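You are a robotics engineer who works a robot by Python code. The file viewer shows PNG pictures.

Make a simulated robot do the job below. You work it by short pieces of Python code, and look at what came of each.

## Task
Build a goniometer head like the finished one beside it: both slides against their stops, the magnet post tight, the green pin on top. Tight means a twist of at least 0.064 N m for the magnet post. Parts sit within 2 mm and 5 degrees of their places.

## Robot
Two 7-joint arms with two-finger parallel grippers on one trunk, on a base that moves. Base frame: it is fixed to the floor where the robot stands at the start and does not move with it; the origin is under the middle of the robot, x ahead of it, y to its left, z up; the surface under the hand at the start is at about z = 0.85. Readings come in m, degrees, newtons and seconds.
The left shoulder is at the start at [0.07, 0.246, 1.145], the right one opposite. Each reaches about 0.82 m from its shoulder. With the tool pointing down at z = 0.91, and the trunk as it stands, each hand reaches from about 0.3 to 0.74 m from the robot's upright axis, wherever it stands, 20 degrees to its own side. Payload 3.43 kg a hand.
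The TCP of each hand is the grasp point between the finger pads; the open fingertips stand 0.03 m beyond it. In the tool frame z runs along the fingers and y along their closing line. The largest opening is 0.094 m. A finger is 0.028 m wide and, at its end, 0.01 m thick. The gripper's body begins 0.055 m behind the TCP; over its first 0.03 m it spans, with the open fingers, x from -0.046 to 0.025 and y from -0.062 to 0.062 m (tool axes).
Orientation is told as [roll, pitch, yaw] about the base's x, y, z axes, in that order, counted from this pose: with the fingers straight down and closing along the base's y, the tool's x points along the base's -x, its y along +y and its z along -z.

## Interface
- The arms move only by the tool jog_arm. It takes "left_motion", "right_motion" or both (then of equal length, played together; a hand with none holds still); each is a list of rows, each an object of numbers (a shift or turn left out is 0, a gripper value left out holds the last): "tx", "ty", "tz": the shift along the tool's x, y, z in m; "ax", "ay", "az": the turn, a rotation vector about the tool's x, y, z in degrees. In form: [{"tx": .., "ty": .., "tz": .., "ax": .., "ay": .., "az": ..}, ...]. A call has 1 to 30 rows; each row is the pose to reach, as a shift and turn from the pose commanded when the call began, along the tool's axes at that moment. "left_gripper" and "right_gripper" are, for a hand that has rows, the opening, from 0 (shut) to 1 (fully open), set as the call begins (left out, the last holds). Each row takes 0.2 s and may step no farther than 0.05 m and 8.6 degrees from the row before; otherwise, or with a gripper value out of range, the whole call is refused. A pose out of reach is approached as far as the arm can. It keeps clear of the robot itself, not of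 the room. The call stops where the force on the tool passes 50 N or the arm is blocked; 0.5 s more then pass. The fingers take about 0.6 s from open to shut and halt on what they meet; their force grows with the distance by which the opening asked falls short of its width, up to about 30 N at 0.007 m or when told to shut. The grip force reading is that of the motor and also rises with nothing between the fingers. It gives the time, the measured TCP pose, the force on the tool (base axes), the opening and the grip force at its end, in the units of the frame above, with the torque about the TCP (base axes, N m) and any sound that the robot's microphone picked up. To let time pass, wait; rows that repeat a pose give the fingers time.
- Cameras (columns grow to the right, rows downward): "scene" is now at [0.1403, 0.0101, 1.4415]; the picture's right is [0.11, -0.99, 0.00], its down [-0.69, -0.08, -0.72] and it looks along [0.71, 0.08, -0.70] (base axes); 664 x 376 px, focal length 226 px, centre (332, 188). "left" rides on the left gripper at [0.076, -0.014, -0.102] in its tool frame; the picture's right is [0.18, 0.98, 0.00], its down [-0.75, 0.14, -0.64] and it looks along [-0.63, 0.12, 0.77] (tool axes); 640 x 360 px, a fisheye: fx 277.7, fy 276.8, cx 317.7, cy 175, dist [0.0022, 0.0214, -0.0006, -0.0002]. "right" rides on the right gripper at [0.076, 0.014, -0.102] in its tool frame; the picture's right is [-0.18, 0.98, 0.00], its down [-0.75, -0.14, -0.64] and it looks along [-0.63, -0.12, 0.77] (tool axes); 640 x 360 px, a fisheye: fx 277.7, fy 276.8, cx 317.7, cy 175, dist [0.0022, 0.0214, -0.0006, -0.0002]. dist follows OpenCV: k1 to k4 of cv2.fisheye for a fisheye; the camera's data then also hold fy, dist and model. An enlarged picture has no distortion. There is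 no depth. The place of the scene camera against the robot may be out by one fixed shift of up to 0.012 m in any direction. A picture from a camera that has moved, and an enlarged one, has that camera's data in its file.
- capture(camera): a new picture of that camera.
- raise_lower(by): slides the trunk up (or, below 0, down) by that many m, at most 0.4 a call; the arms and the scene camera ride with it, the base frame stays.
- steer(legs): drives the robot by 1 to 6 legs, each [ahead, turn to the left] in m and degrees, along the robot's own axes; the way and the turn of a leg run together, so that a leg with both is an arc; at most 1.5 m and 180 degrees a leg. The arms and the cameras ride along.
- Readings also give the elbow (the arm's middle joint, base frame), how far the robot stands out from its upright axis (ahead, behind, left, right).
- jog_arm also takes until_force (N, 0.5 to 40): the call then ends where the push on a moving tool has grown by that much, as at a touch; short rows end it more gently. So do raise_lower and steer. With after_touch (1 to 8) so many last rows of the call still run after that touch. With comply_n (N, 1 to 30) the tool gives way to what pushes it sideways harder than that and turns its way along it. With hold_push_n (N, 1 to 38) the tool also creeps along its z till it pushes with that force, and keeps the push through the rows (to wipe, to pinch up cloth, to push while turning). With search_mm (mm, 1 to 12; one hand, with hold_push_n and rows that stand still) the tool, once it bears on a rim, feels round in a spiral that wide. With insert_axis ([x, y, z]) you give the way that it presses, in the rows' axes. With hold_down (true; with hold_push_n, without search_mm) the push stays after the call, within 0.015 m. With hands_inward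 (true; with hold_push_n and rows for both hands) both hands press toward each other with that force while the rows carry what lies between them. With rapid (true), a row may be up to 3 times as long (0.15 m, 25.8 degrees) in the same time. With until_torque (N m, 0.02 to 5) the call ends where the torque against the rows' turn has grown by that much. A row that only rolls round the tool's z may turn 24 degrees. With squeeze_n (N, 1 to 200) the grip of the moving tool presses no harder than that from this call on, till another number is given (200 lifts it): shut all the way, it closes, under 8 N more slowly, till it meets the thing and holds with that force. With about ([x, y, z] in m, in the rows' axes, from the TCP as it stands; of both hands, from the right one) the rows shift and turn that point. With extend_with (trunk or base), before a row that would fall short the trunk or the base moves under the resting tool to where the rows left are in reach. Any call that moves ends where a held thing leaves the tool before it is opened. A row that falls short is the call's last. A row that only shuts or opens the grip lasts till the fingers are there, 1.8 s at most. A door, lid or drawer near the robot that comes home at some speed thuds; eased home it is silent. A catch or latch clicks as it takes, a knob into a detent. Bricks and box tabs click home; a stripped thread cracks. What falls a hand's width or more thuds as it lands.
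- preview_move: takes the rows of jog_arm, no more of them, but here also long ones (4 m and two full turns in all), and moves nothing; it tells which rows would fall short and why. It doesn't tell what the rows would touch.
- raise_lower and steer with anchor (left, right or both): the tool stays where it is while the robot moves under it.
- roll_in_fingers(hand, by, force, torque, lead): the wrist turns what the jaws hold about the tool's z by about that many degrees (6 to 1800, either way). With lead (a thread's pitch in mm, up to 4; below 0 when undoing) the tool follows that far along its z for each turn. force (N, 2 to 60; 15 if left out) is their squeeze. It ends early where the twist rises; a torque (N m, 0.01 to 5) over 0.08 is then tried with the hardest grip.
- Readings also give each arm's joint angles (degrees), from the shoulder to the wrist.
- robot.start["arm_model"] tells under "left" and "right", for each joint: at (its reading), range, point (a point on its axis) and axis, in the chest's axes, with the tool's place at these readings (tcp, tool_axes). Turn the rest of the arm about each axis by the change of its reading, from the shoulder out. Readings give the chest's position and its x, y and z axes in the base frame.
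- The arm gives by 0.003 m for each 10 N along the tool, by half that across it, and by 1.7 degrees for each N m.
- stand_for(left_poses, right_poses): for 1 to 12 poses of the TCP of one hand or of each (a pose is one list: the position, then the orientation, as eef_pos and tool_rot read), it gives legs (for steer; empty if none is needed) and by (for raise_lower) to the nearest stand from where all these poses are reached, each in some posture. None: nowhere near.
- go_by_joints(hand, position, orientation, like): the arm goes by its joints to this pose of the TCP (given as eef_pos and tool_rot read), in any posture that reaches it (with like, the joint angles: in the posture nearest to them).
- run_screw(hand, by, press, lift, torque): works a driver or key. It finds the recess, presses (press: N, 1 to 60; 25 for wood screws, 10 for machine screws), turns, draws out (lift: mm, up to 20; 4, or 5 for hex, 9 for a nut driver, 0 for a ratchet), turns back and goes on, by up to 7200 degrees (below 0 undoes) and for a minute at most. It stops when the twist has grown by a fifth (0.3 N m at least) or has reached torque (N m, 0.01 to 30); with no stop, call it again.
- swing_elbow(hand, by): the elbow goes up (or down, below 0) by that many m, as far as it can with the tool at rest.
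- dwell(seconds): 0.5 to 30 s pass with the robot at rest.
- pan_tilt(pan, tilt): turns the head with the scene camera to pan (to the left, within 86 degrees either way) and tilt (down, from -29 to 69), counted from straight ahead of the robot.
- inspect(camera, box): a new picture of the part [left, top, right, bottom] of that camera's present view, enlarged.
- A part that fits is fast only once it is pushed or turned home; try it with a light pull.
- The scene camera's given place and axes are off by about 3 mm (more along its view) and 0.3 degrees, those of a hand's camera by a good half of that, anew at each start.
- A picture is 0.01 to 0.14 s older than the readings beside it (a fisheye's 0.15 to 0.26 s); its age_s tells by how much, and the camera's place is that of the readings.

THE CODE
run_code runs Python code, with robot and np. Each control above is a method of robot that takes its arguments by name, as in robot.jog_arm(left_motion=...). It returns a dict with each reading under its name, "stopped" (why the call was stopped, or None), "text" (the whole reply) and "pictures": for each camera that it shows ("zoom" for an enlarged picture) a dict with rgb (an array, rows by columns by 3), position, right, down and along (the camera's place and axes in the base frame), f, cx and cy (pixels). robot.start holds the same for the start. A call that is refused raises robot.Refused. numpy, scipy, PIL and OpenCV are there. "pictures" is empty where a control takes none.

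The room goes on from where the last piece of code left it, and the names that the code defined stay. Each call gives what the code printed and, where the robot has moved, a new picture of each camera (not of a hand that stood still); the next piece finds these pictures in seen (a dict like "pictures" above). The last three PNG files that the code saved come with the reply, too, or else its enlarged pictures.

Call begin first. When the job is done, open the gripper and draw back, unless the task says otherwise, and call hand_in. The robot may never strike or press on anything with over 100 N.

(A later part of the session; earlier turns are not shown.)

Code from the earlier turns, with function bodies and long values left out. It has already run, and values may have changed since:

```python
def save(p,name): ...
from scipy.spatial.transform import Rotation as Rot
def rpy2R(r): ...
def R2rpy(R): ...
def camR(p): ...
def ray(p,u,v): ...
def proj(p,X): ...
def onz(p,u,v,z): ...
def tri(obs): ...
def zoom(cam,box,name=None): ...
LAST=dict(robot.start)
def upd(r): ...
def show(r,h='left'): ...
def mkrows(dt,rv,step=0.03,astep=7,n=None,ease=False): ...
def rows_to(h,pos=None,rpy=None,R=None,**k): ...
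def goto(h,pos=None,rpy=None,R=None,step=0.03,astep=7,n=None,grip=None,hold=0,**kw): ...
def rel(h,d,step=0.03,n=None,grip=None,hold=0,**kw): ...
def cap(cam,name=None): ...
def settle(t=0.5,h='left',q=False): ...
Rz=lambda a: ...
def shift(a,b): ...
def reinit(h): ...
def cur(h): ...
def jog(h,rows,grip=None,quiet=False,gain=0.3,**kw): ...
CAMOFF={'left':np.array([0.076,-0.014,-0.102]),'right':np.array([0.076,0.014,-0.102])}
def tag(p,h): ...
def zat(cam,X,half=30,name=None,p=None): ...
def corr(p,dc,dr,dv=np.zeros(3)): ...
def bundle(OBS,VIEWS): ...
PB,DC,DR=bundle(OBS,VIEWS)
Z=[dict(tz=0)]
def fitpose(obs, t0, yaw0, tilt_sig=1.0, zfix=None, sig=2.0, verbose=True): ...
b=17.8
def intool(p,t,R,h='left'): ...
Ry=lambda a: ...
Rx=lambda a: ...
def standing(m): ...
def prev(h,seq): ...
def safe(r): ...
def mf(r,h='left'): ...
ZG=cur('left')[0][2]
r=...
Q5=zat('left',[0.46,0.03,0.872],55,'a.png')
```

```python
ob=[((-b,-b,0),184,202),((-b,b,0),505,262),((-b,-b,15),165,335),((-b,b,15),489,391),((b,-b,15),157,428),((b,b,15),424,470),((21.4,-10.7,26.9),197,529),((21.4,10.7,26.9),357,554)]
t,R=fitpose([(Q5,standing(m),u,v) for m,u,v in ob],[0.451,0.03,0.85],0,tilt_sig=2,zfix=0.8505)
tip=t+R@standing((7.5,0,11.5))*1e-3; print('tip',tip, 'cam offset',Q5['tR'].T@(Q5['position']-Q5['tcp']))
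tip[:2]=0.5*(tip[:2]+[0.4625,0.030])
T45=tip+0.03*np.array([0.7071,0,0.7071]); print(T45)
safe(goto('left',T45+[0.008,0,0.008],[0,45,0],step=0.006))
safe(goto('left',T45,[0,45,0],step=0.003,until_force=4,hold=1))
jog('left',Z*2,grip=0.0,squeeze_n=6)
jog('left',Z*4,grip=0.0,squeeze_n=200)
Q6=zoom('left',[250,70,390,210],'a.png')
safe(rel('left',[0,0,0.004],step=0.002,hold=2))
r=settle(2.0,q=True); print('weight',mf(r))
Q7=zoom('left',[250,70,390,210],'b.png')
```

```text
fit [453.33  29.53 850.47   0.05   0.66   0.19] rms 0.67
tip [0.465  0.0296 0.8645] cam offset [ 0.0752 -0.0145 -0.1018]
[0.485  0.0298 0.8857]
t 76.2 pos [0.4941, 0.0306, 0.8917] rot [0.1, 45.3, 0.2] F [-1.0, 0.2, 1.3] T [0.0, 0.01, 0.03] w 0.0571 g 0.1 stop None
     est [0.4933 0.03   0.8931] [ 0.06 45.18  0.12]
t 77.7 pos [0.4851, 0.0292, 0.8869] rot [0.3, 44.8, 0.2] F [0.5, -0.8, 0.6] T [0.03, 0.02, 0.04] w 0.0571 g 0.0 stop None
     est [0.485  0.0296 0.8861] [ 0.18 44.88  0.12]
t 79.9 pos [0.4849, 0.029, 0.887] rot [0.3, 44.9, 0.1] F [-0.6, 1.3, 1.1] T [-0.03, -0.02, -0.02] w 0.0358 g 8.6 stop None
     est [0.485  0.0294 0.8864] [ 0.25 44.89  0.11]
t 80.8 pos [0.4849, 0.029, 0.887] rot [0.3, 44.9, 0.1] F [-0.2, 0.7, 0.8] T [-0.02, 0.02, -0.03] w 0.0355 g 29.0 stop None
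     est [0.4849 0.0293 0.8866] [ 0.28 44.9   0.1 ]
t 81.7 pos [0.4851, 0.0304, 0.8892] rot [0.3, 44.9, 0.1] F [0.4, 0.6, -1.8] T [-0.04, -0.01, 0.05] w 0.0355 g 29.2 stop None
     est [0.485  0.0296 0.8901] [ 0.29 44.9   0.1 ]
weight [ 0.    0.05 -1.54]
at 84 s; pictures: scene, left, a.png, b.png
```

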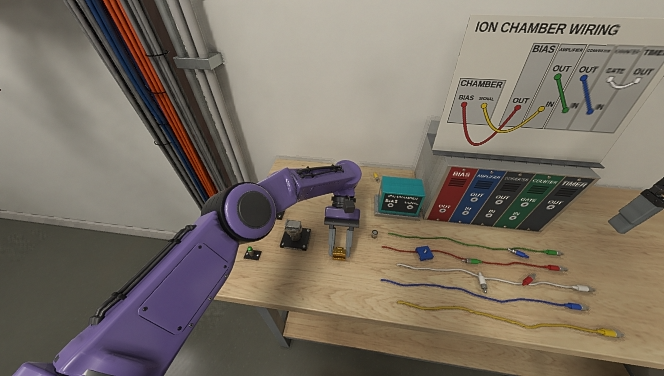

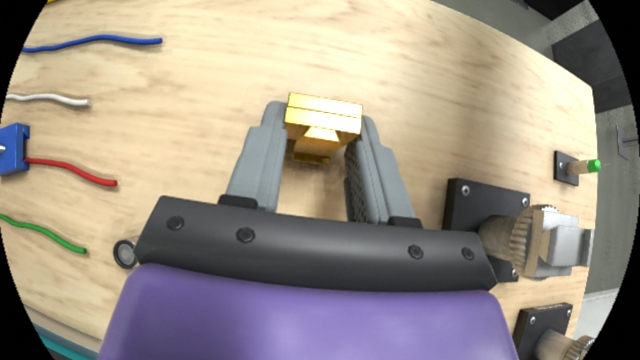

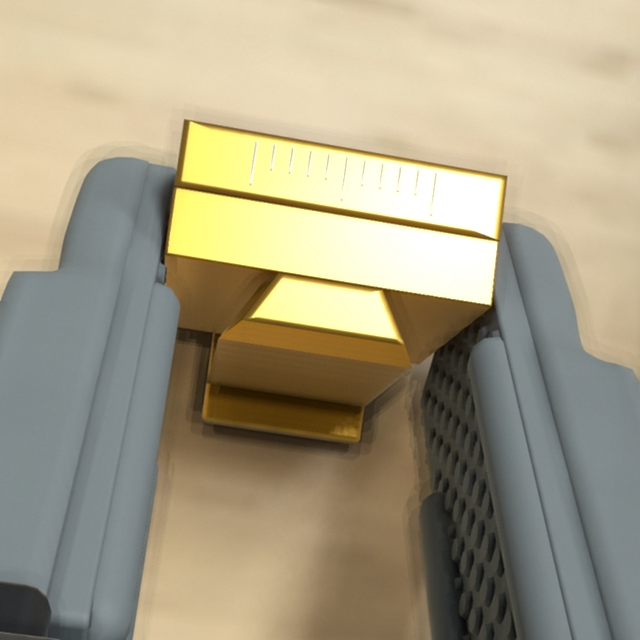

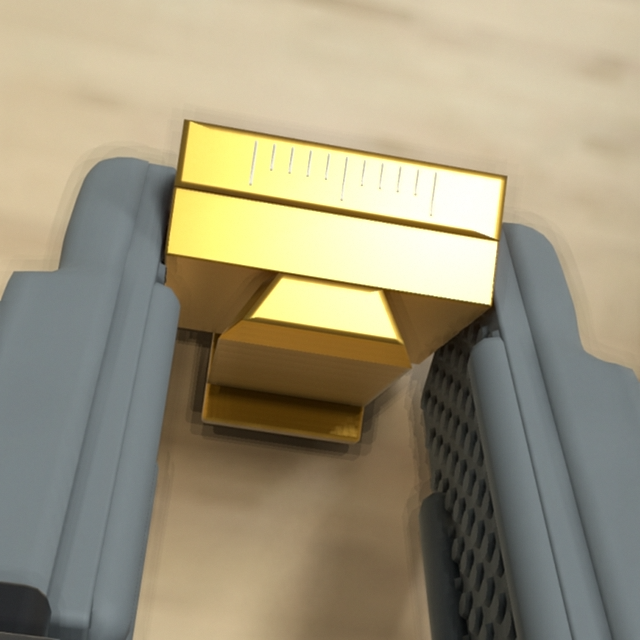

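```python
def path(h,poses,**kw):
    p,Rc=cur(h); rows=[]
    for pos,R in poses:
        dt=Rc.T@(np.array(pos)-p); rv=Rot.from_matrix(Rc.T@R).as_rotvec(degrees=True)
        rows.append({k:float(v) for k,v in zip(('tx','ty','tz','ax','ay','az'),np.r_[dt,rv])})
    return jog(h,rows,**kw)
def tippose(tp,rpy):
    R=rpy2R(rpy); return np.array(tp)-R[:,2]*0.03,R
tp=np.array([0.4638,0.03,0.8505+0.026])
safe(goto('left',*tippose(tp,[0,45,0])[:1],[0,45,0],step=0.004))
safe(path('left',[tippose(tp,[0,a,0]) for a in np.linspace(42,0,15)]))
Q8=zoom('left',[250,70,390,210],'a.png')
safe(path('left',[tippose(tp,[0,a,0]) for a in list(np.linspace(-3,-45,15))+[-45,-45]]))
Q9=tag(zoom('left',[250,70,390,210],'b.png'),'left')
zs=zat('scene',[0.42,0.03,0.89],45,'c.png')
```

```text
t 84.6 pos [0.4848, 0.0318, 0.8974] rot [-0.5, 44.5, -0.3] F [-0.3, -0.3, -1.5] T [-0.01, 0.01, 0.02] w 0.0355 g 29.0 stop None
     est [0.4849 0.0305 0.8976] [-0.3  44.7  -0.18]
t 88.0 pos [0.4639, 0.03, 0.9066] rot [-0.2, 0.6, 0.0] F [0.4, -0.4, -2.1] T [0.0, 0.01, -0.05] w 0.0355 g 29.1 stop None
     est [0.4638 0.03   0.9065] [-0.12  0.36  0.  ]
t 92.5 pos [0.4428, 0.0291, 0.8976] rot [0.1, -45.1, 0.2] F [0.3, 0.0, -0.3] T [0.02, 0.03, -0.01] w 0.0355 g 29.1 stop None
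     est [0.4427 0.0297 0.8977] [  0.06 -45.06   0.12]
at 93 s; pictures: scene, left, a.png, b.png, c.png
```

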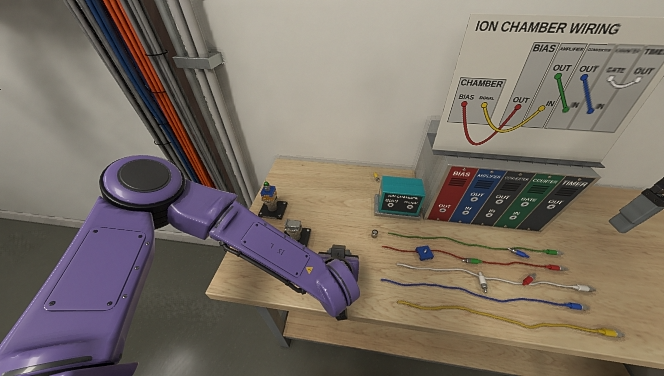

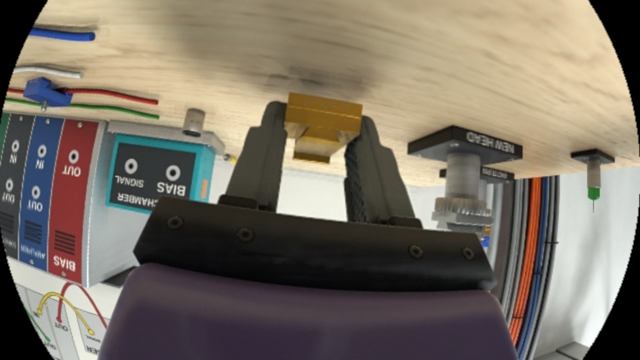

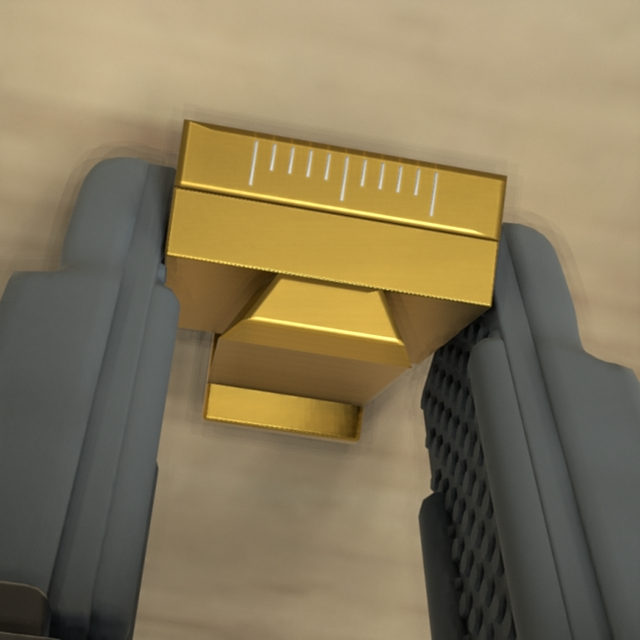

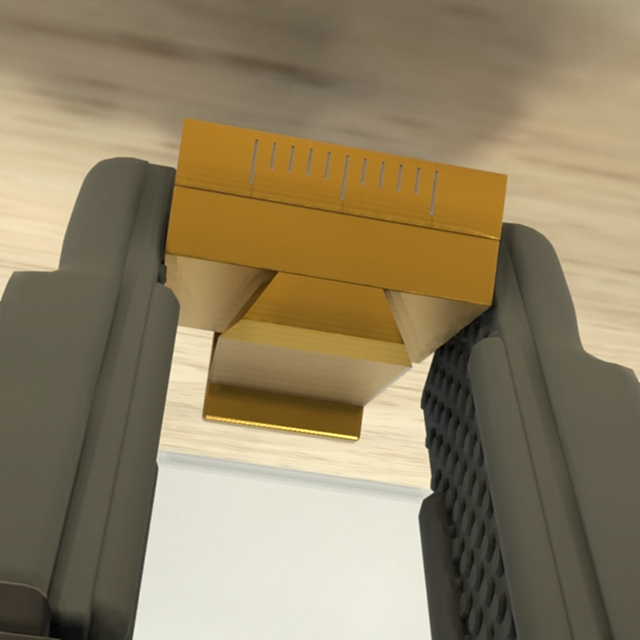

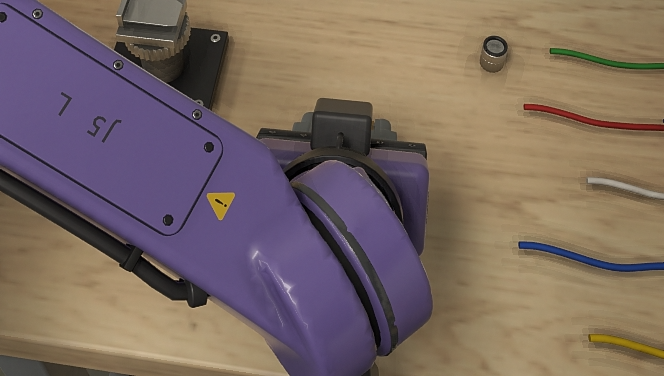

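```python
safe(rel('left',[0,0,-0.009],step=0.003,until_force=4,hold=1))
def touch_down(h,thr,nmax=10,d=(0,0,-0.001),ax=2):
    for i in range(nmax):
        p,Rc=cur(h); dt=Rc.T@np.array(d)
        r=jog(h,[dict(tx=float(dt[0]),ty=float(dt[1]),tz=float(dt[2]))]*4,gain=0,quiet=True); f=mf(r,h); print(i,cur(h)[0],r[h+'_eef_pos'],f,r[h+'_torque'],r['stopped'] or '')
        if f[ax]>thr or r['stopped']: return r
    return r
r=touch_down('left',0.0)
if mf(r)[2]>0:
    jog('left',Z*4,grip=0.60)
    p=cap('left')
    SP=zat('left',[0.555,-0.077,0.862],22,'a.png',p)
    SB=zat('left',[0.507,-0.217,0.862],30,'b.png',p)
    SG=zat('left',[0.45,0.278,0.88],36,'c.png',p)
```

```text
t 93.8 pos [0.4439, 0.0296, 0.8894] rot [0.1, -44.9, 0.1] F [0.4, -0.9, -2.3] T [-0.01, 0.05, 0.01] w 0.0355 g 29.7 stop None
     est [0.443  0.0297 0.8889] [  0.08 -44.96   0.11]
0 [0.443  0.0297 0.8879] [0.4421, 0.0303, 0.8876] [-0.11  0.14 -1.7 ] [-0.01, 0.08, -0.01] 
1 [0.443  0.0297 0.8869] [0.4439, 0.0307, 0.8856] [ 0.3  -0.12 -1.97] [-0.01, 0.03, 0.02] 
2 [0.443  0.0297 0.8859] [0.443, 0.0301, 0.8848] [ 0.01 -0.05 -1.72] [-0.01, 0.04, 0.05] 
3 [0.443  0.0297 0.8849] [0.443, 0.0296, 0.8833] [ 0.   -0.09 -1.56] [-0.03, 0.04, -0.02] 
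4 [0.443  0.0297 0.8839] [0.4435, 0.03, 0.8835] [ 0.23 -0.33 -1.58] [0.03, 0.04, -0.03] 
5 [0.443  0.0297 0.8829] [0.4434, 0.0291, 0.8827] [-0.36  0.08 -1.92] [0.0, 0.03, 0.0] 
6 [0.443  0.0297 0.8819] [0.4425, 0.0294, 0.8822] [-0.13  0.29 -1.52] [-0.04, 0.03, 0.01] 
7 [0.443  0.0297 0.8809] [0.4427, 0.0294, 0.882] [-0.09  0.   -0.53] [0.0, 0.0, -0.01] 
8 [0.443  0.0297 0.8799] [0.4426, 0.0294, 0.882] [0.22 0.95 2.96] [-0.03, -0.03, 0.03] 
t 104.0 pos [0.4427, 0.0293, 0.882] rot [0.0, -45.1, 0.1] F [-0.3, -0.6, 0.0] T [0.02, -0.03, -0.02] w 0.0564 g 0.0 stop None
     est [0.4429 0.0296 0.8805] [  0.03 -45.05   0.1 ]
at 104 s; pictures: scene, left, a.png, b.png, c.png
```

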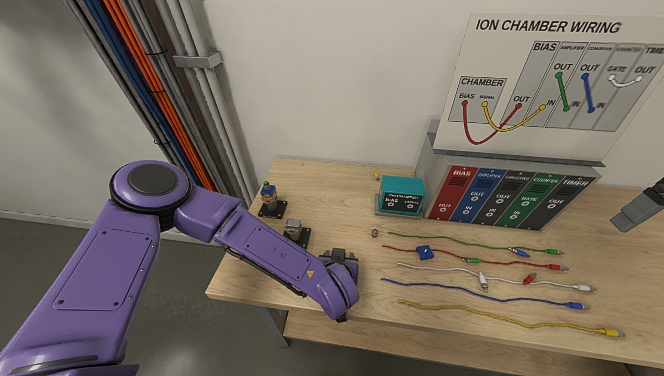

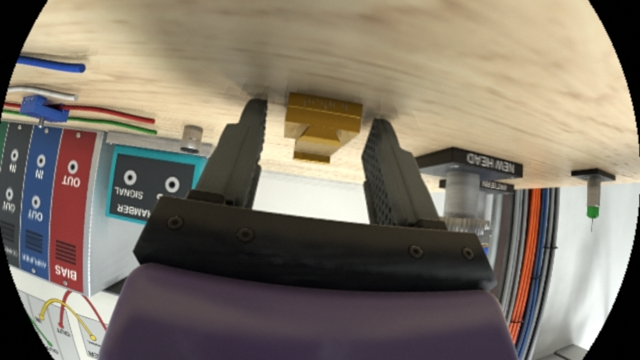

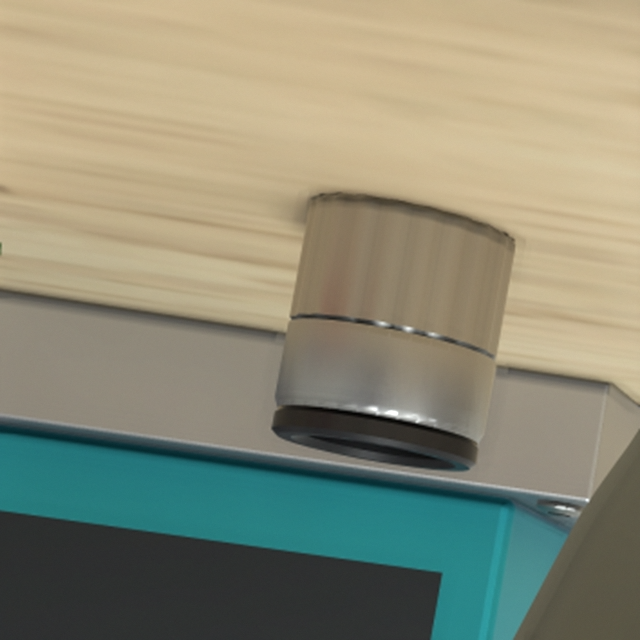

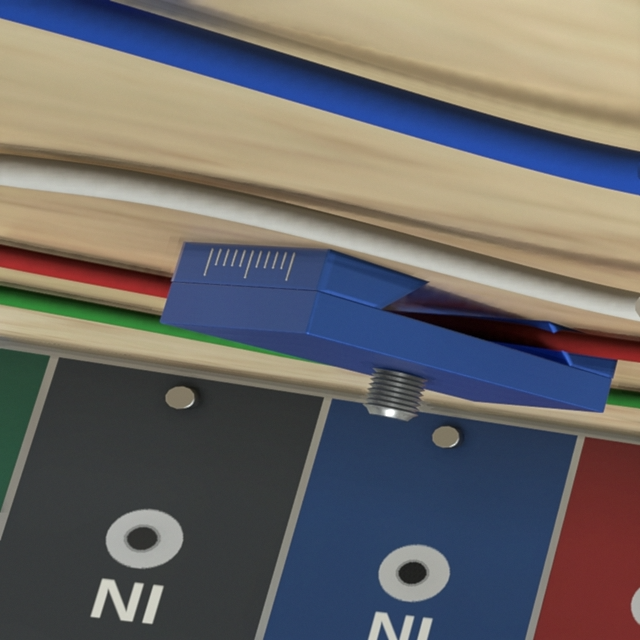

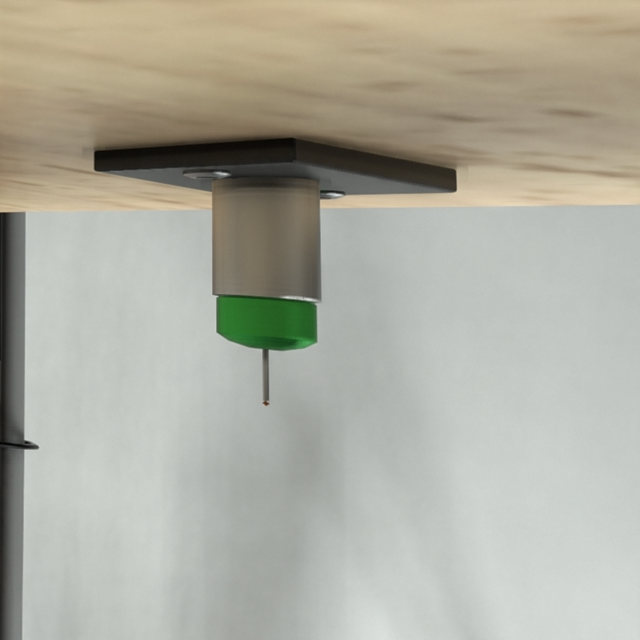

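```python
safe(rel('left',[-0.02,0,0.035],step=0.008))
safe(goto('left',[0.457,0.04,0.95],[0,0,0],step=0.012,astep=5))
safe(goto('left',[0.458,0.045,0.95],[0,0,-90],step=0.012,astep=7))
safe(goto('left',[0.458,0.035,0.92],[0,0,-90],step=0.012,grip=0.62,hold=2))
O7=zat('left',[0.4565,0.03,0.865],50,'a.png')
```

```text
t 105.7 pos [0.4233, 0.0289, 0.9149] rot [0.0, -45.1, 0.1] F [1.1, 0.8, 0.5] T [0.01, 0.0, -0.01] w 0.0562 g 0.1 stop None
     est [0.423  0.0294 0.9153] [  0.01 -45.08   0.1 ]
t 108.3 pos [0.4563, 0.0397, 0.9494] rot [-0.1, -0.1, -0.1] F [-0.1, 0.2, -0.3] T [0.01, 0.01, 0.0] w 0.0562 g 0.0 stop None
     est [0.4568 0.0399 0.9498] [-0.06 -0.06 -0.06]
t 111.4 pos [0.4571, 0.0455, 0.9488] rot [-0.3, 0.1, -90.0] F [-0.1, 0.6, 0.1] T [0.0, -0.02, 0.02] w 0.0562 g 0.1 stop None
     est [0.4577 0.0451 0.9496] [ -0.18   0.06 -90.  ]
t 112.4 pos [0.4578, 0.0349, 0.92] rot [0.1, 0.1, -90.0] F [0.7, 0.1, -0.3] T [0.01, 0.03, 0.0] w 0.0586 g 0.0 stop None
     est [0.4579 0.035  0.92  ] [  0.06   0.06 -90.  ]
at 112 s; pictures: scene, left, a.png
```

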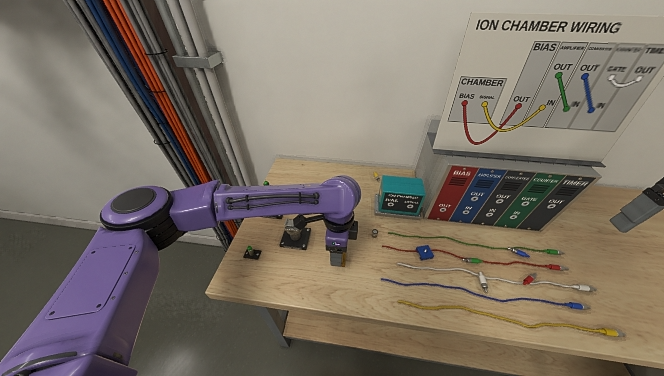

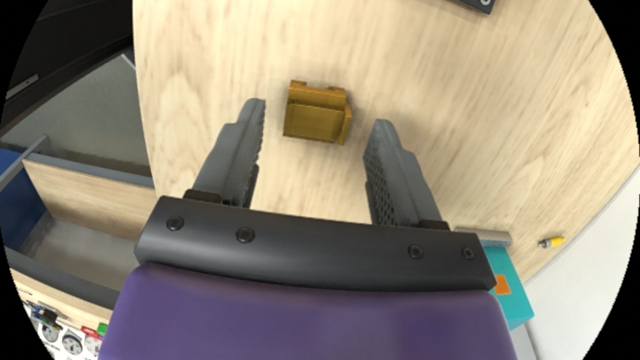

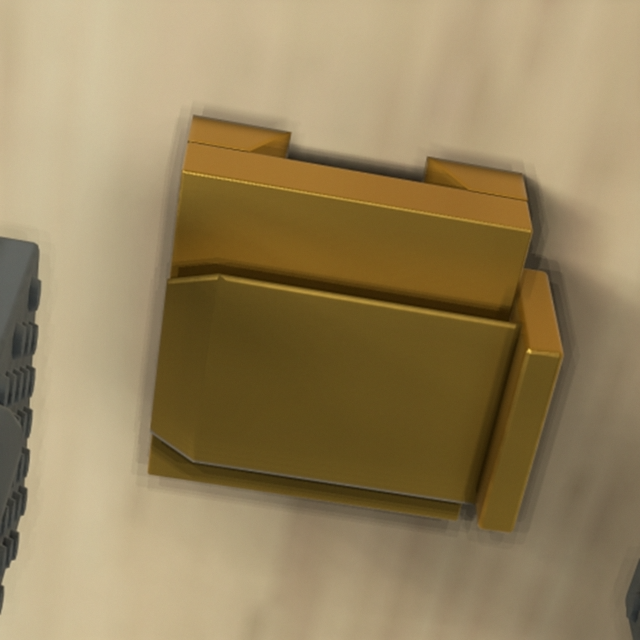

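```python
ob=[((-b,b,0),194,115),((b,b,0),523,173),((-b,b,15),182,174),((b,b,15),531,233),((-12.9,10.8,22),220,276),((-12.9,-10.8,22),193,461),
((18.1,10.7,26.9),528,350),((21.4,10.7,26.9),563,355),((18.1,-10.7,26.9),479,527),((21.4,-10.7,26.9),514,532),((b,-b,15),459,519),((-b,-b,15),149,474)]
t,R=fitpose([(O7,*o) for o in ob],[0.456,0.03,0.85],0,tilt_sig=1,zfix=0.8505)
print(O7['tR'].T@(O7['position']-O7['tcp']))
yw=Rot.from_matrix(R).as_euler('xyz',degrees=True)[2]
g=t+R@[0.002,0,0]
safe(goto('left',[g[0],g[1],0.893],[0,0,-90+yw],step=0.01))
safe(goto('left',[g[0],g[1],0.8845],[0,0,-90+yw],step=0.003,until_force=4,hold=1))
jog('left',Z*2,grip=0.0,squeeze_n=6)
jog('left',Z*4,grip=0.0,squeeze_n=200)
Q1=zoom('left',[250,70,390,210],'a.png')
for i in range(4):
    r=jog('left',[dict(tz=0.001)]*5,gain=0,quiet=True); print(i,r['left_eef_pos'],mf(r),r['left_torque'],r['left_width'],r['left_grasp_force'],r['stopped'])
Q2=zoom('left',[250,70,390,210],'b.png')
jog('left',[dict(tz=-0.002),dict(tz=-0.004),dict(tz=-0.004)],gain=0)
```

```text
fit [457.13  28.56 850.39   0.46  -0.14   0.78] rms 1.12
[ 0.0761 -0.0139 -0.102 ]
t 113.5 pos [0.46, 0.0289, 0.8936] rot [0.1, 0.2, -89.6] F [0.3, 0.4, -0.4] T [0.0, -0.01, -0.02] w 0.0586 g 0.1 stop None
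     est [0.4594 0.0287 0.8932] [  0.06   0.12 -89.45]
t 114.6 pos [0.4597, 0.0284, 0.8846] rot [0.1, 0.0, -89.1] F [-0.2, 0.2, -0.4] T [-0.01, -0.01, -0.03] w 0.0586 g 0.0 stop None
     est [0.4593 0.0285 0.8845] [  0.06   0.   -89.15]
t 116.8 pos [0.4595, 0.0282, 0.8842] rot [0.0, 0.0, -89.1] F [-0.9, -0.2, -0.4] T [-0.01, 0.0, -0.01] w 0.04 g 5.7 stop None
     est [0.4594 0.0284 0.8844] [  0.02   0.   -89.12]
t 117.7 pos [0.4595, 0.0282, 0.8842] rot [0.0, 0.0, -89.1] F [0.3, 0.9, 0.7] T [0.01, 0.0, 0.01] w 0.0395 g 29.2 stop None
     est [0.4594 0.0284 0.8844] [  0.01   0.   -89.11]
0 [0.4595, 0.0282, 0.8842] [-0.39  0.71  2.88] [0.0, 0.03, 0.0] 0.0395 28.7 None
1 [0.4595, 0.0282, 0.8842] [-0.5   1.15  4.74] [0.02, 0.04, -0.03] 0.0395 29.4 None
2 [0.4595, 0.0282, 0.8842] [-0.26  1.26  7.14] [0.02, 0.1, 0.01] 0.0395 29.3 None
3 [0.4594, 0.0281, 0.8842] [0.34 1.4  9.18] [0.05, 0.09, 0.0] 0.0395 29.3 None
t 122.8 pos [0.4595, 0.0281, 0.8842] rot [0.0, 0.0, -89.1] F [0.5, 0.1, 2.8] T [0.0, 0.05, 0.0] w 0.0395 g 29.8 stop None
     est [0.4594 0.0284 0.8844] [  0.01   0.   -89.11]
at 123 s; pictures: scene, left, a.png, b.png
```

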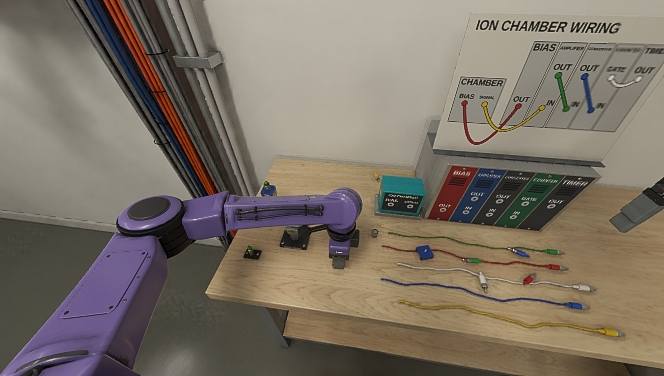

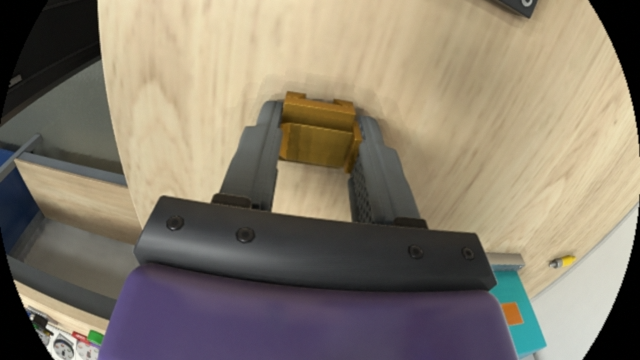

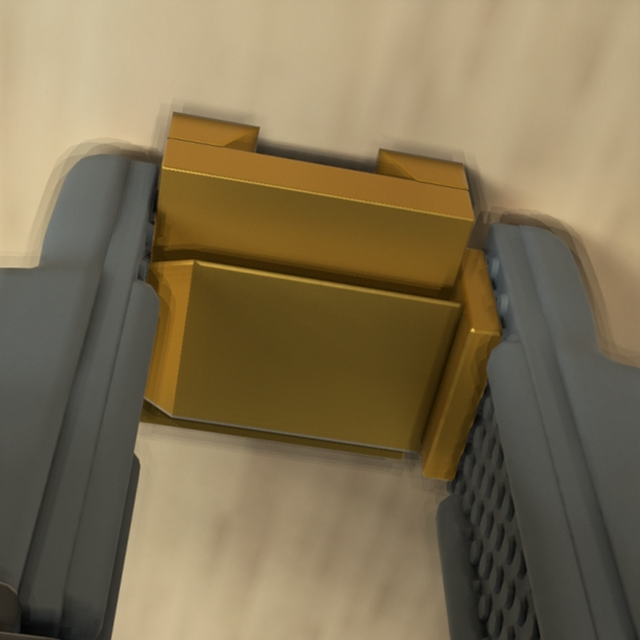

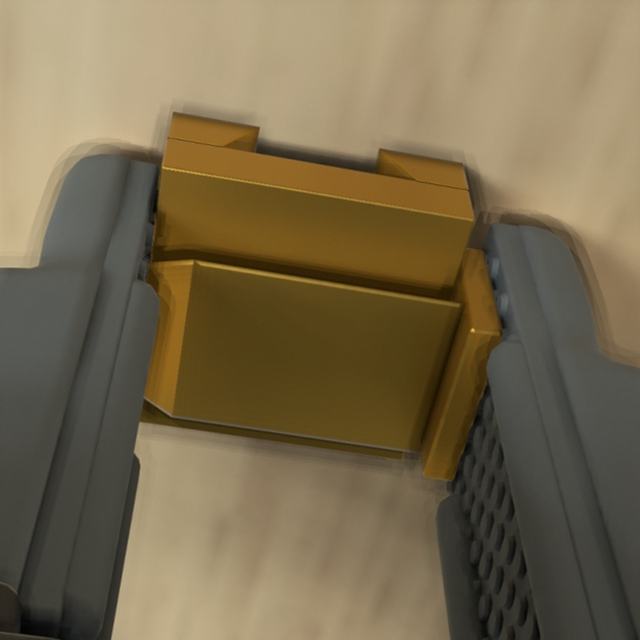

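```python
safe(rel('left',[0,0,0.005],step=0.002,hold=2))
Q3=zoom('left',[250,70,390,210])
r=settle(4.0,q=True); print('weight',mf(r),r['left_torque'],r['left_width'])
Q4=zoom('left',[250,70,390,210],'a.png')
def psh(a,b,box):
    l,t_,r_,b_=box
    return shift({'rgb':a['rgb'][t_:b_,l:r_]},{'rgb':b['rgb'][t_:b_,l:r_]})
def creep(a,b): print('  stop',psh(a,b,(430,280,510,380)),'jaw',psh(a,b,(160,100,280,190)),'nose',psh(a,b,(160,230,240,300)))
creep(Q2,Q3); creep(Q2,Q4)
```

```text
t 123.9 pos [0.4586, 0.028, 0.8877] rot [0.0, 0.0, -89.1] F [0.3, -0.3, -1.0] T [0.03, 0.02, 0.01] w 0.0395 g 28.8 stop None
     est [0.4592 0.0283 0.8889] [  0.    0.  -89.1]
weight [ 0.03  0.01 -1.78] [0.02, -0.02, 0.02] 0.0395
  stop [ 0.07 -0.03] jaw [-0.57  0.08] nose [ 0.21 -0.09]
  stop [ 0.04 -0.02] jaw [-1.06  0.54] nose [-0.03 -0.07]
at 128 s; pictures: scene, left, a.png
```

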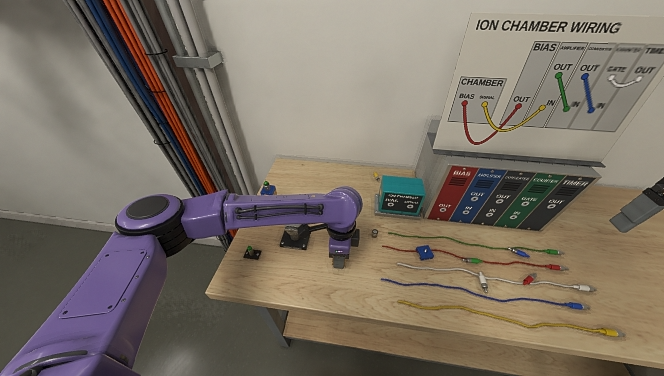

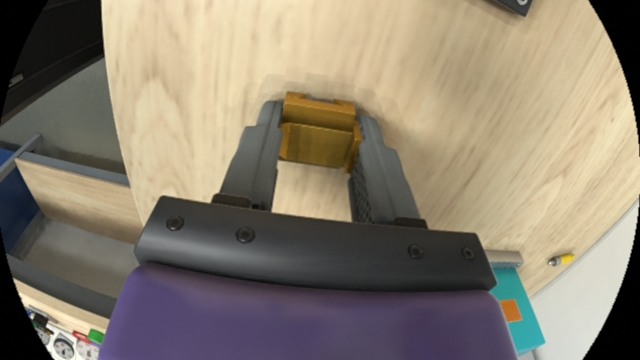

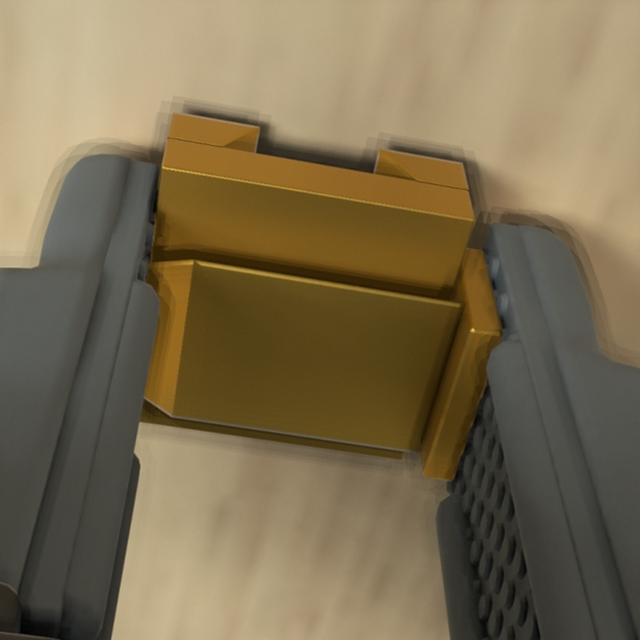

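```python
rows=[dict(tz=-0.008),dict(tz=0),dict(tz=-0.008),dict(tz=0),dict(ty=0.015),dict(ty=-0.01),dict(ty=0.0),dict(tx=0.015),dict(tx=-0.01),dict(tx=0),dict(az=6),dict(az=0),dict(az=0),dict(az=0)]
jog('left',rows)
Q5=tag(zoom('left',[250,70,390,210],'a.png'),'left')
creep(Q4,Q5)
```

```text
t 131.0 pos [0.459, 0.0296, 0.8892] rot [-0.1, -0.2, -89.2] F [-0.6, -0.3, -1.1] T [0.01, 0.0, -0.03] w 0.0395 g 28.8 stop None
     est [0.4591 0.0287 0.889 ] [ -0.06  -0.12 -89.16]
  stop [-0.05  0.05] jaw [-0.02 -0.01] nose [ 0.11 -0.04]
at 131 s; pictures: scene, a.png
```

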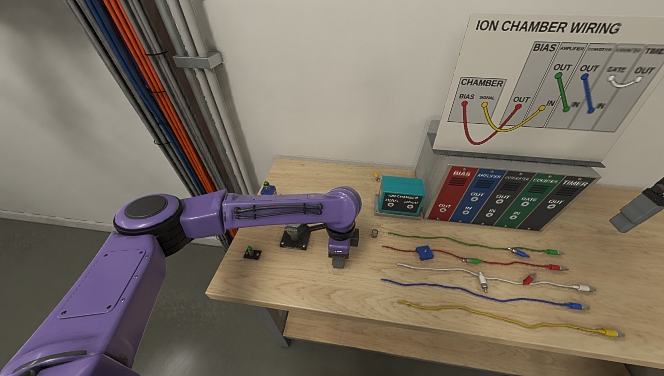

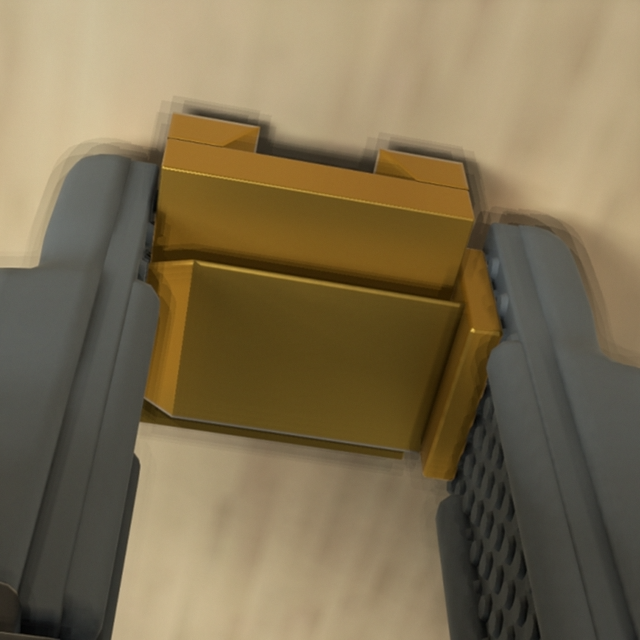

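```python
ob=[((-b,b,0),173,113),((b,b,0),464,162),((-b,b,15),162,168),((b,b,15),473,219),((-12.9,10.8,22),195,261),((-12.9,-10.8,22),172,416),
((18.1,10.7,26.9),472,330),((21.4,10.7,26.9),501,335),((18.1,-10.7,26.9),423,476),((21.4,-10.7,26.9),450,480),((b,-b,15),402,458)]
t,R=fitpose([(Q5,*o) for o in ob],[0.457,0.03,0.855],0,tilt_sig=2)
GT,GR=intool(Q5,t,R); print(GT,GR)
safe(goto('left',[0.49,0.05,0.91],[0,0,-91.4],step=0.008))
safe(goto('left',[0.514,0.08,0.92],[0,0,-91.4],step=0.008))
safe(goto('left',[0.5135,0.095,0.953],[0,0,-91.4],step=0.008))
safe(goto('left',[0.5135,0.119,0.953],[0,0,-91.4],step=0.006,hold=2))
H2=tag(zoom('left',[240,10,410,180],'a.png'),'left')
H2b=tag(zoom('left',[275,25,385,135],'b.png'),'left')
HS=zat('scene',[0.512,0.14,0.925],22,'c.png')
```

```text
fit [457.5   30.35 854.16   0.27   0.22   0.96] rms 0.44
[-0.0006 -0.0016  0.0355] [[ 0.0029  1.     -0.0082]
 [ 1.     -0.0028  0.0021]
 [ 0.0021 -0.0082 -1.    ]]
t 132.7 pos [0.4901, 0.0499, 0.9111] rot [0.0, -0.1, -91.3] F [-0.4, 0.1, -2.5] T [-0.02, -0.02, -0.01] w 0.0395 g 29.0 stop None
     est [0.49   0.05   0.9103] [  0.    -0.06 -91.34]
t 134.2 pos [0.5143, 0.08, 0.9194] rot [0.0, -0.1, -91.4] F [0.0, 0.3, -1.7] T [0.01, -0.01, 0.02] w 0.0395 g 28.8 stop None
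     est [0.5141 0.08   0.9198] [  0.    -0.06 -91.4 ]
t 135.7 pos [0.5142, 0.0946, 0.9524] rot [0.0, 0.0, -91.4] F [-0.1, 0.0, -1.5] T [0.01, 0.04, 0.04] w 0.0395 g 28.9 stop None
     est [0.5137 0.0949 0.9528] [  0.   -0.  -91.4]
t 137.1 pos [0.5137, 0.1204, 0.9534] rot [0.0, 0.0, -91.4] F [0.7, -0.8, -2.4] T [-0.04, -0.01, 0.02] w 0.0395 g 29.3 stop None
     est [0.5136 0.1194 0.9531] [  0.   -0.  -91.4]
at 137 s; pictures: scene, left, a.png, b.png, c.png
```

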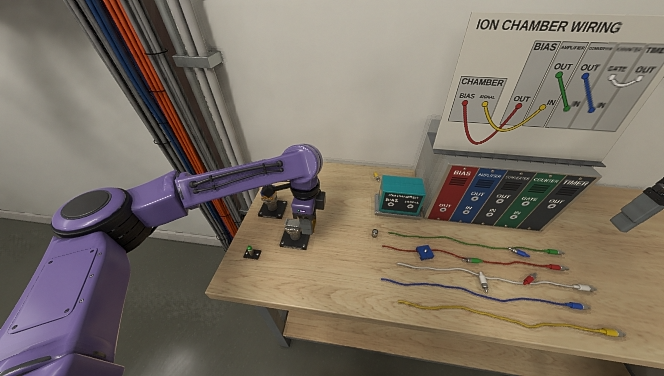

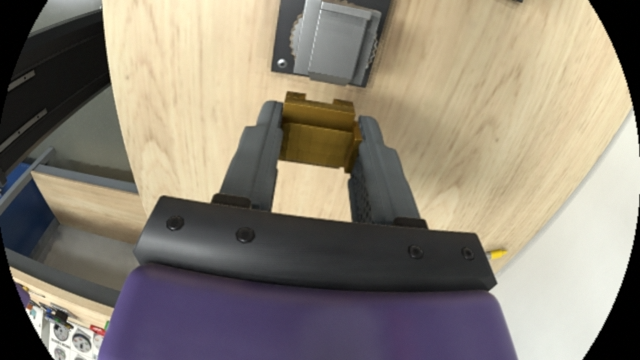

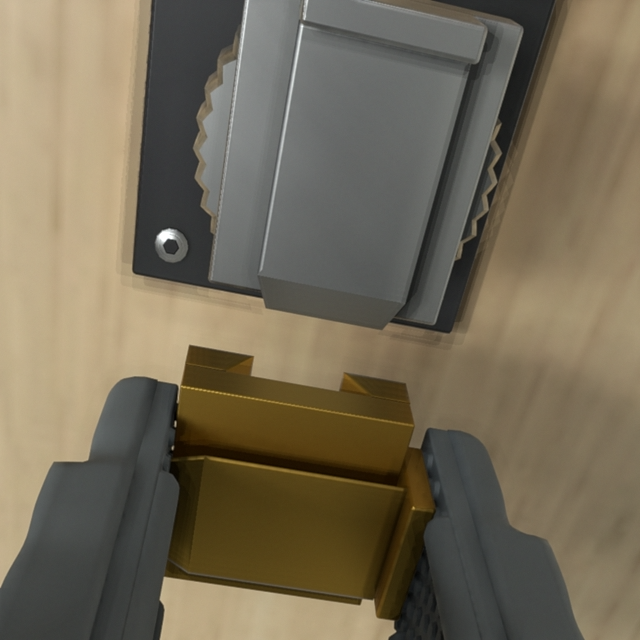

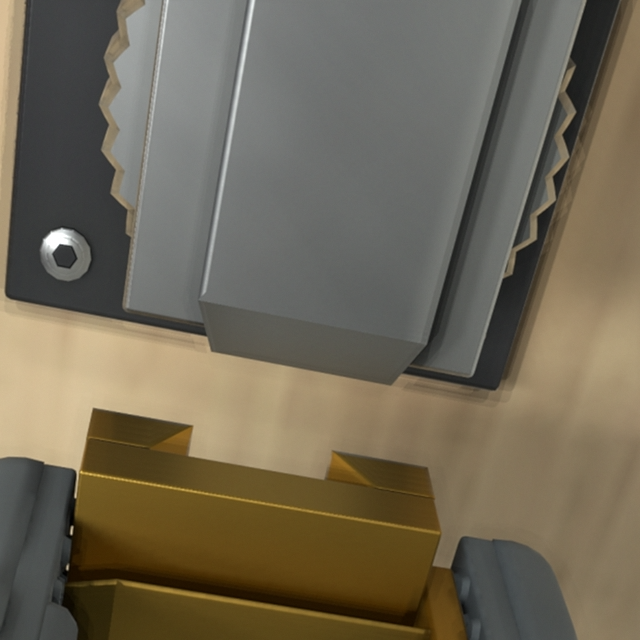

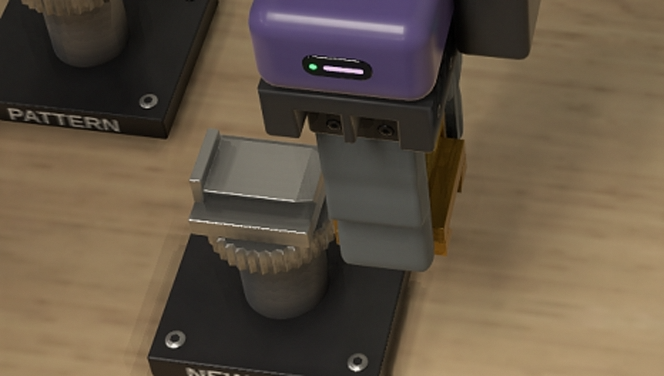

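```python
hob=[(H2b,(-b,-b,0),125,310),(H2b,(b,-b,0),473,377),(H2b,(-10.8,-12.9,7),201,300),(H2b,(10.8,-12.9,7),426,344),(H2b,(-8.6,-b,5.8),211,351),(H2b,(8.6,-b,5.8),391,384),
(H2,(-10.7,18.1,11.9),301,21),(H2,(10.7,18.1,11.9),480,62),(H2,(10.7,21.4,11.9),488,27),(H2,(b,21.5,0),523,25)]
sob=[(H2b,(-b,b,0),93,408),(H2b,(b,b,0),429,467),(H2b,(-b,b,15),79,472),(H2b,(b,b,15),440,532),(H2,(-12.9,10.8,22),205,457),(H2,(-12.9,-10.8,22),189,571),(H2,(18.1,10.7,26.9),412,511),(H2,(21.4,10.7,26.9),434,515),(H2,(18.1,-10.7,26.9),375,615),(H2,(b,-b,15),360,603)]
th,Rh=fitpose(hob,[0.512,0.167,0.917],-1.4,tilt_sig=0.2)
ts,Rs=fitpose(sob,[0.512,0.119,0.918],-1.4,tilt_sig=0.5)
print('slide in head frame',Rh.T@(ts-th)*1000, 'cam off',H2['tR'].T@(H2['position']-H2['tcp']))
ts2=H2['position']+H2['tR']@(GT-CAMOFF['left']); print(Rh.T@(ts2-th)*1000)
ph={k[2:]:v for k,v in PB.items() if k[0]=='h'}
print(0.5*(ph['pl--']+ph['pl+-']))
```

```text
fit [513.08 164.46 920.74   0.04   0.04  -1.44] rms 0.71
fit [510.26 117.91 918.43   0.57  -0.07  -1.24] rms 0.73
slide in head frame [ -1.656  -46.6069  -2.2787] cam off [ 0.0751 -0.0156 -0.1028]
[ -1.6261 -46.5424  -2.2984]
[0.512  0.1491 0.9168]
at 137 s; pictures: none, as the robot has not moved
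```

```python
UY=Rz(-1.44)@np.array([0,1.,0]); UX=Rz(-1.44)@np.array([1.,0,0])
p,_=cur('left')
safe(goto('left',p+UX*0.0018+UY*0.005+[0,0,-0.0008],[0,0,-91.5],step=0.003,hold=2))
H3=tag(zoom('left',[275,35,385,145],'a.png'),'left')
r=rel('left',UY*0.009,step=0.001,until_force=3,hold=2,gain=0)
print(mf(r))
H4=tag(zoom('left',[275,35,385,145],'b.png'),'left')
```

```text
t 138.0 pos [0.5141, 0.1241, 0.9538] rot [0.0, -0.1, -91.4] F [-0.2, 0.4, -1.8] T [0.0, 0.01, -0.02] w 0.0395 g 28.7 stop None
     est [0.5151 0.1243 0.9528] [  0.    -0.06 -91.44]
t 140.2 pos [0.515, 0.1294, 0.9525] rot [-0.1, -0.2, -91.5] F [0.8, -1.6, -2.0] T [-0.1, 0.02, -0.04] w 0.0395 g 29.3 stop stopped in row 8 (left hand): the force on the tool changed by as much as was asked; the commanded pose now lies on the row's line, as far along as the tool got
     est [0.515  0.1294 0.9525] [ -0.1  -0.2 -91.5]
[ 0.8 -1.6 -2. ]
at 140 s; pictures: scene, left, a.png, b.png
```

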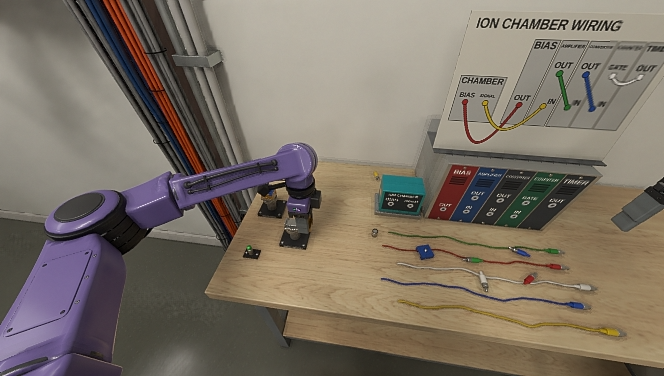

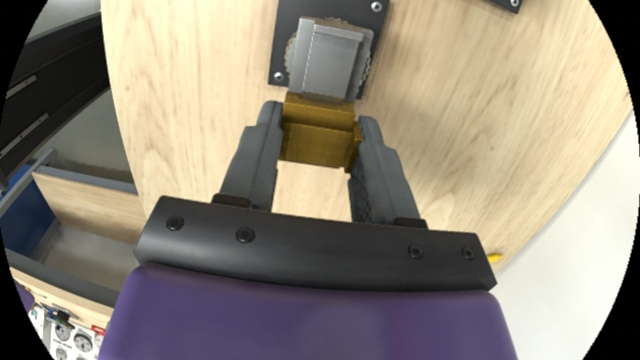

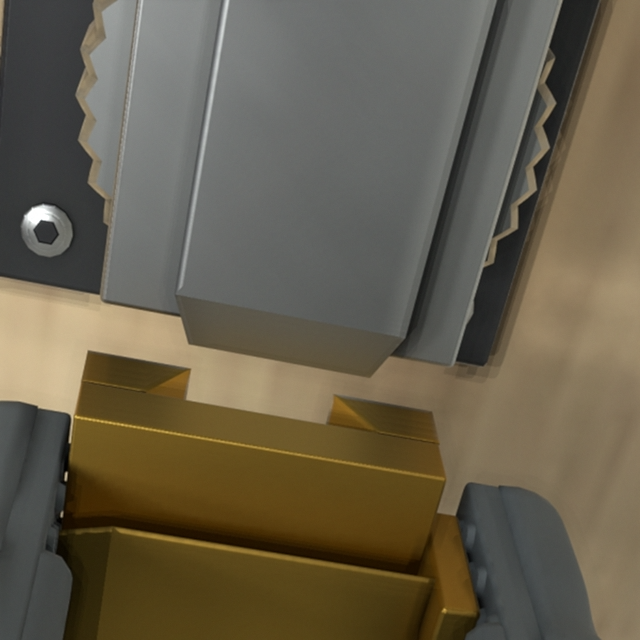

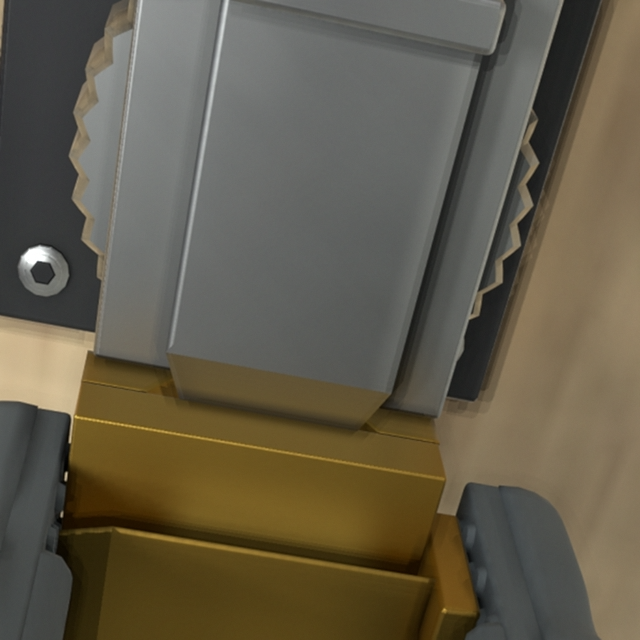

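```python
safe(rel('left',-UY*0.002,n=2,gain=0))
safe(rel('left',UX*0.0007+[0,0,0.0019],n=2,hold=2,gain=0))
r=rel('left',UY*0.007,step=0.001,until_force=3,hold=3,gain=0)
print(mf(r))
H5=tag(zoom('left',[275,35,385,145],'b.png'),'left')
```

```text
t 140.8 pos [0.5149, 0.1287, 0.9524] rot [0.0, 0.0, -91.4] F [-0.2, -0.7, -2.2] T [-0.01, 0.02, -0.01] w 0.0395 g 29.0 stop None
     est [0.5149 0.1274 0.9525] [ -0.1  -0.2 -91.5]
t 141.6 pos [0.5171, 0.1285, 0.9546] rot [0.0, 0.0, -91.4] F [-0.7, 0.1, -1.1] T [-0.02, -0.01, 0.01] w 0.0395 g 29.8 stop None
     est [0.5156 0.1274 0.9544] [ -0.1  -0.2 -91.5]
t 143.1 pos [0.5164, 0.13, 0.9543] rot [0.1, 0.0, -91.3] F [1.1, -0.6, -1.5] T [-0.03, 0.03, -0.01] w 0.0395 g 28.5 stop stopped in row 5 (left hand): the force on the tool changed by as much as was asked; the commanded pose now lies on the row's line, as far along as the tool got
     est [0.5164 0.13   0.9543] [  0.1   0.  -91.3]
[ 1.1 -0.6 -1.5]
at 143 s; pictures: scene, b.png
```

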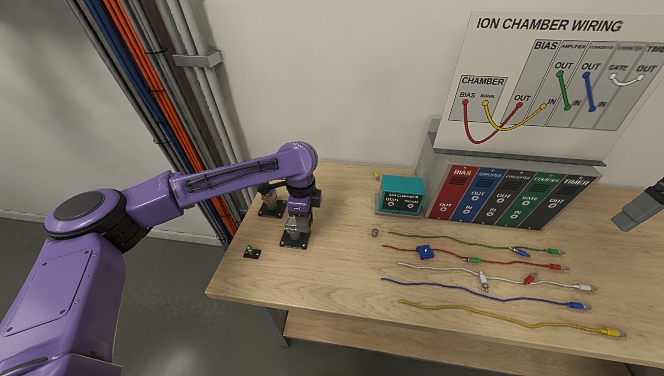

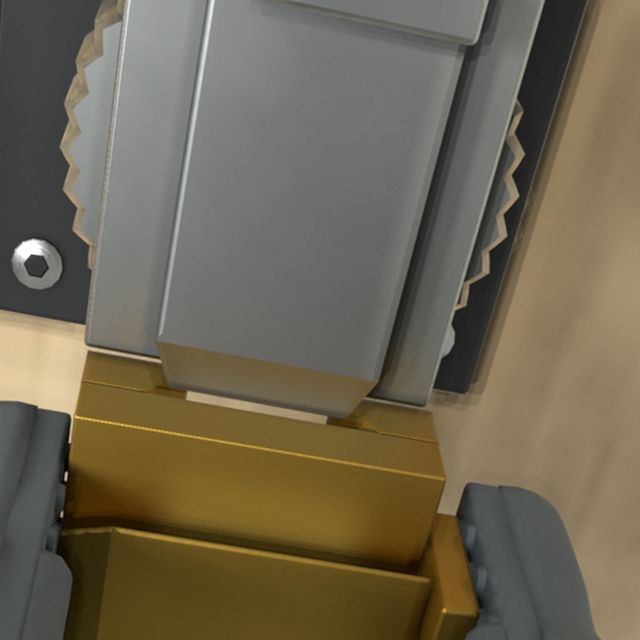

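```python
def stepf(h,d,n=5,pr=True,**kw):
    p,Rc=cur(h); dt=Rc.T@np.array(d,float)
    r=jog(h,[dict(tx=float(dt[0]),ty=float(dt[1]),tz=float(dt[2]))]*n,gain=0,quiet=True,**kw); f=mf(r,h)
    if pr: print(cur(h)[0],r[h+'_eef_pos'],'F',f,'T',r[h+'_torque'],r[h+'_width'],r['stopped'] or '')
    return f
stepf('left',-UX*0.0003)
for i in range(8):
    f=stepf('left',UY*0.0005)
    if abs(f[1])>3: break
H6=tag(zoom('left',[275,35,385,145],'b.png'),'left')
```

```text
[0.5161 0.13   0.9543] [0.5154, 0.1303, 0.9544] F [ 0.01 -0.22 -0.69] T [0.03, -0.03, -0.01] 0.0395 
[0.5161 0.1305 0.9543] [0.5154, 0.1303, 0.9544] F [ 0.33 -0.55 -0.13] T [0.03, 0.03, -0.03] 0.0395 
[0.5161 0.131  0.9543] [0.5158, 0.1306, 0.9557] F [ 0.1  -0.11 -1.42] T [-0.01, -0.01, 0.02] 0.0395 
[0.5161 0.1315 0.9543] [0.5159, 0.1306, 0.9554] F [ 0.17  0.29 -0.54] T [0.03, 0.0, -0.01] 0.0395 
[0.5162 0.132  0.9543] [0.5163, 0.1315, 0.9549] F [ 0.1  -0.44  0.3 ] T [0.01, -0.01, 0.01] 0.0395 
[0.5162 0.1325 0.9543] [0.5163, 0.1316, 0.9549] F [ 0.36 -0.57  0.58] T [0.02, 0.04, 0.02] 0.0395 
[0.5162 0.133  0.9543] [0.5156, 0.1331, 0.955] F [ 0.06 -0.6   0.24] T [0.02, -0.01, -0.03] 0.0395 
[0.5162 0.1335 0.9543] [0.5156, 0.1331, 0.955] F [-0.36 -0.59  0.09] T [0.01, 0.01, 0.03] 0.0395 
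[0.5162 0.134  0.9543] [0.5154, 0.134, 0.9547] F [-0.14 -0.9   0.51] T [0.03, 0.0, -0.01] 0.0395
at 153 s; pictures: scene, left, b.png
```

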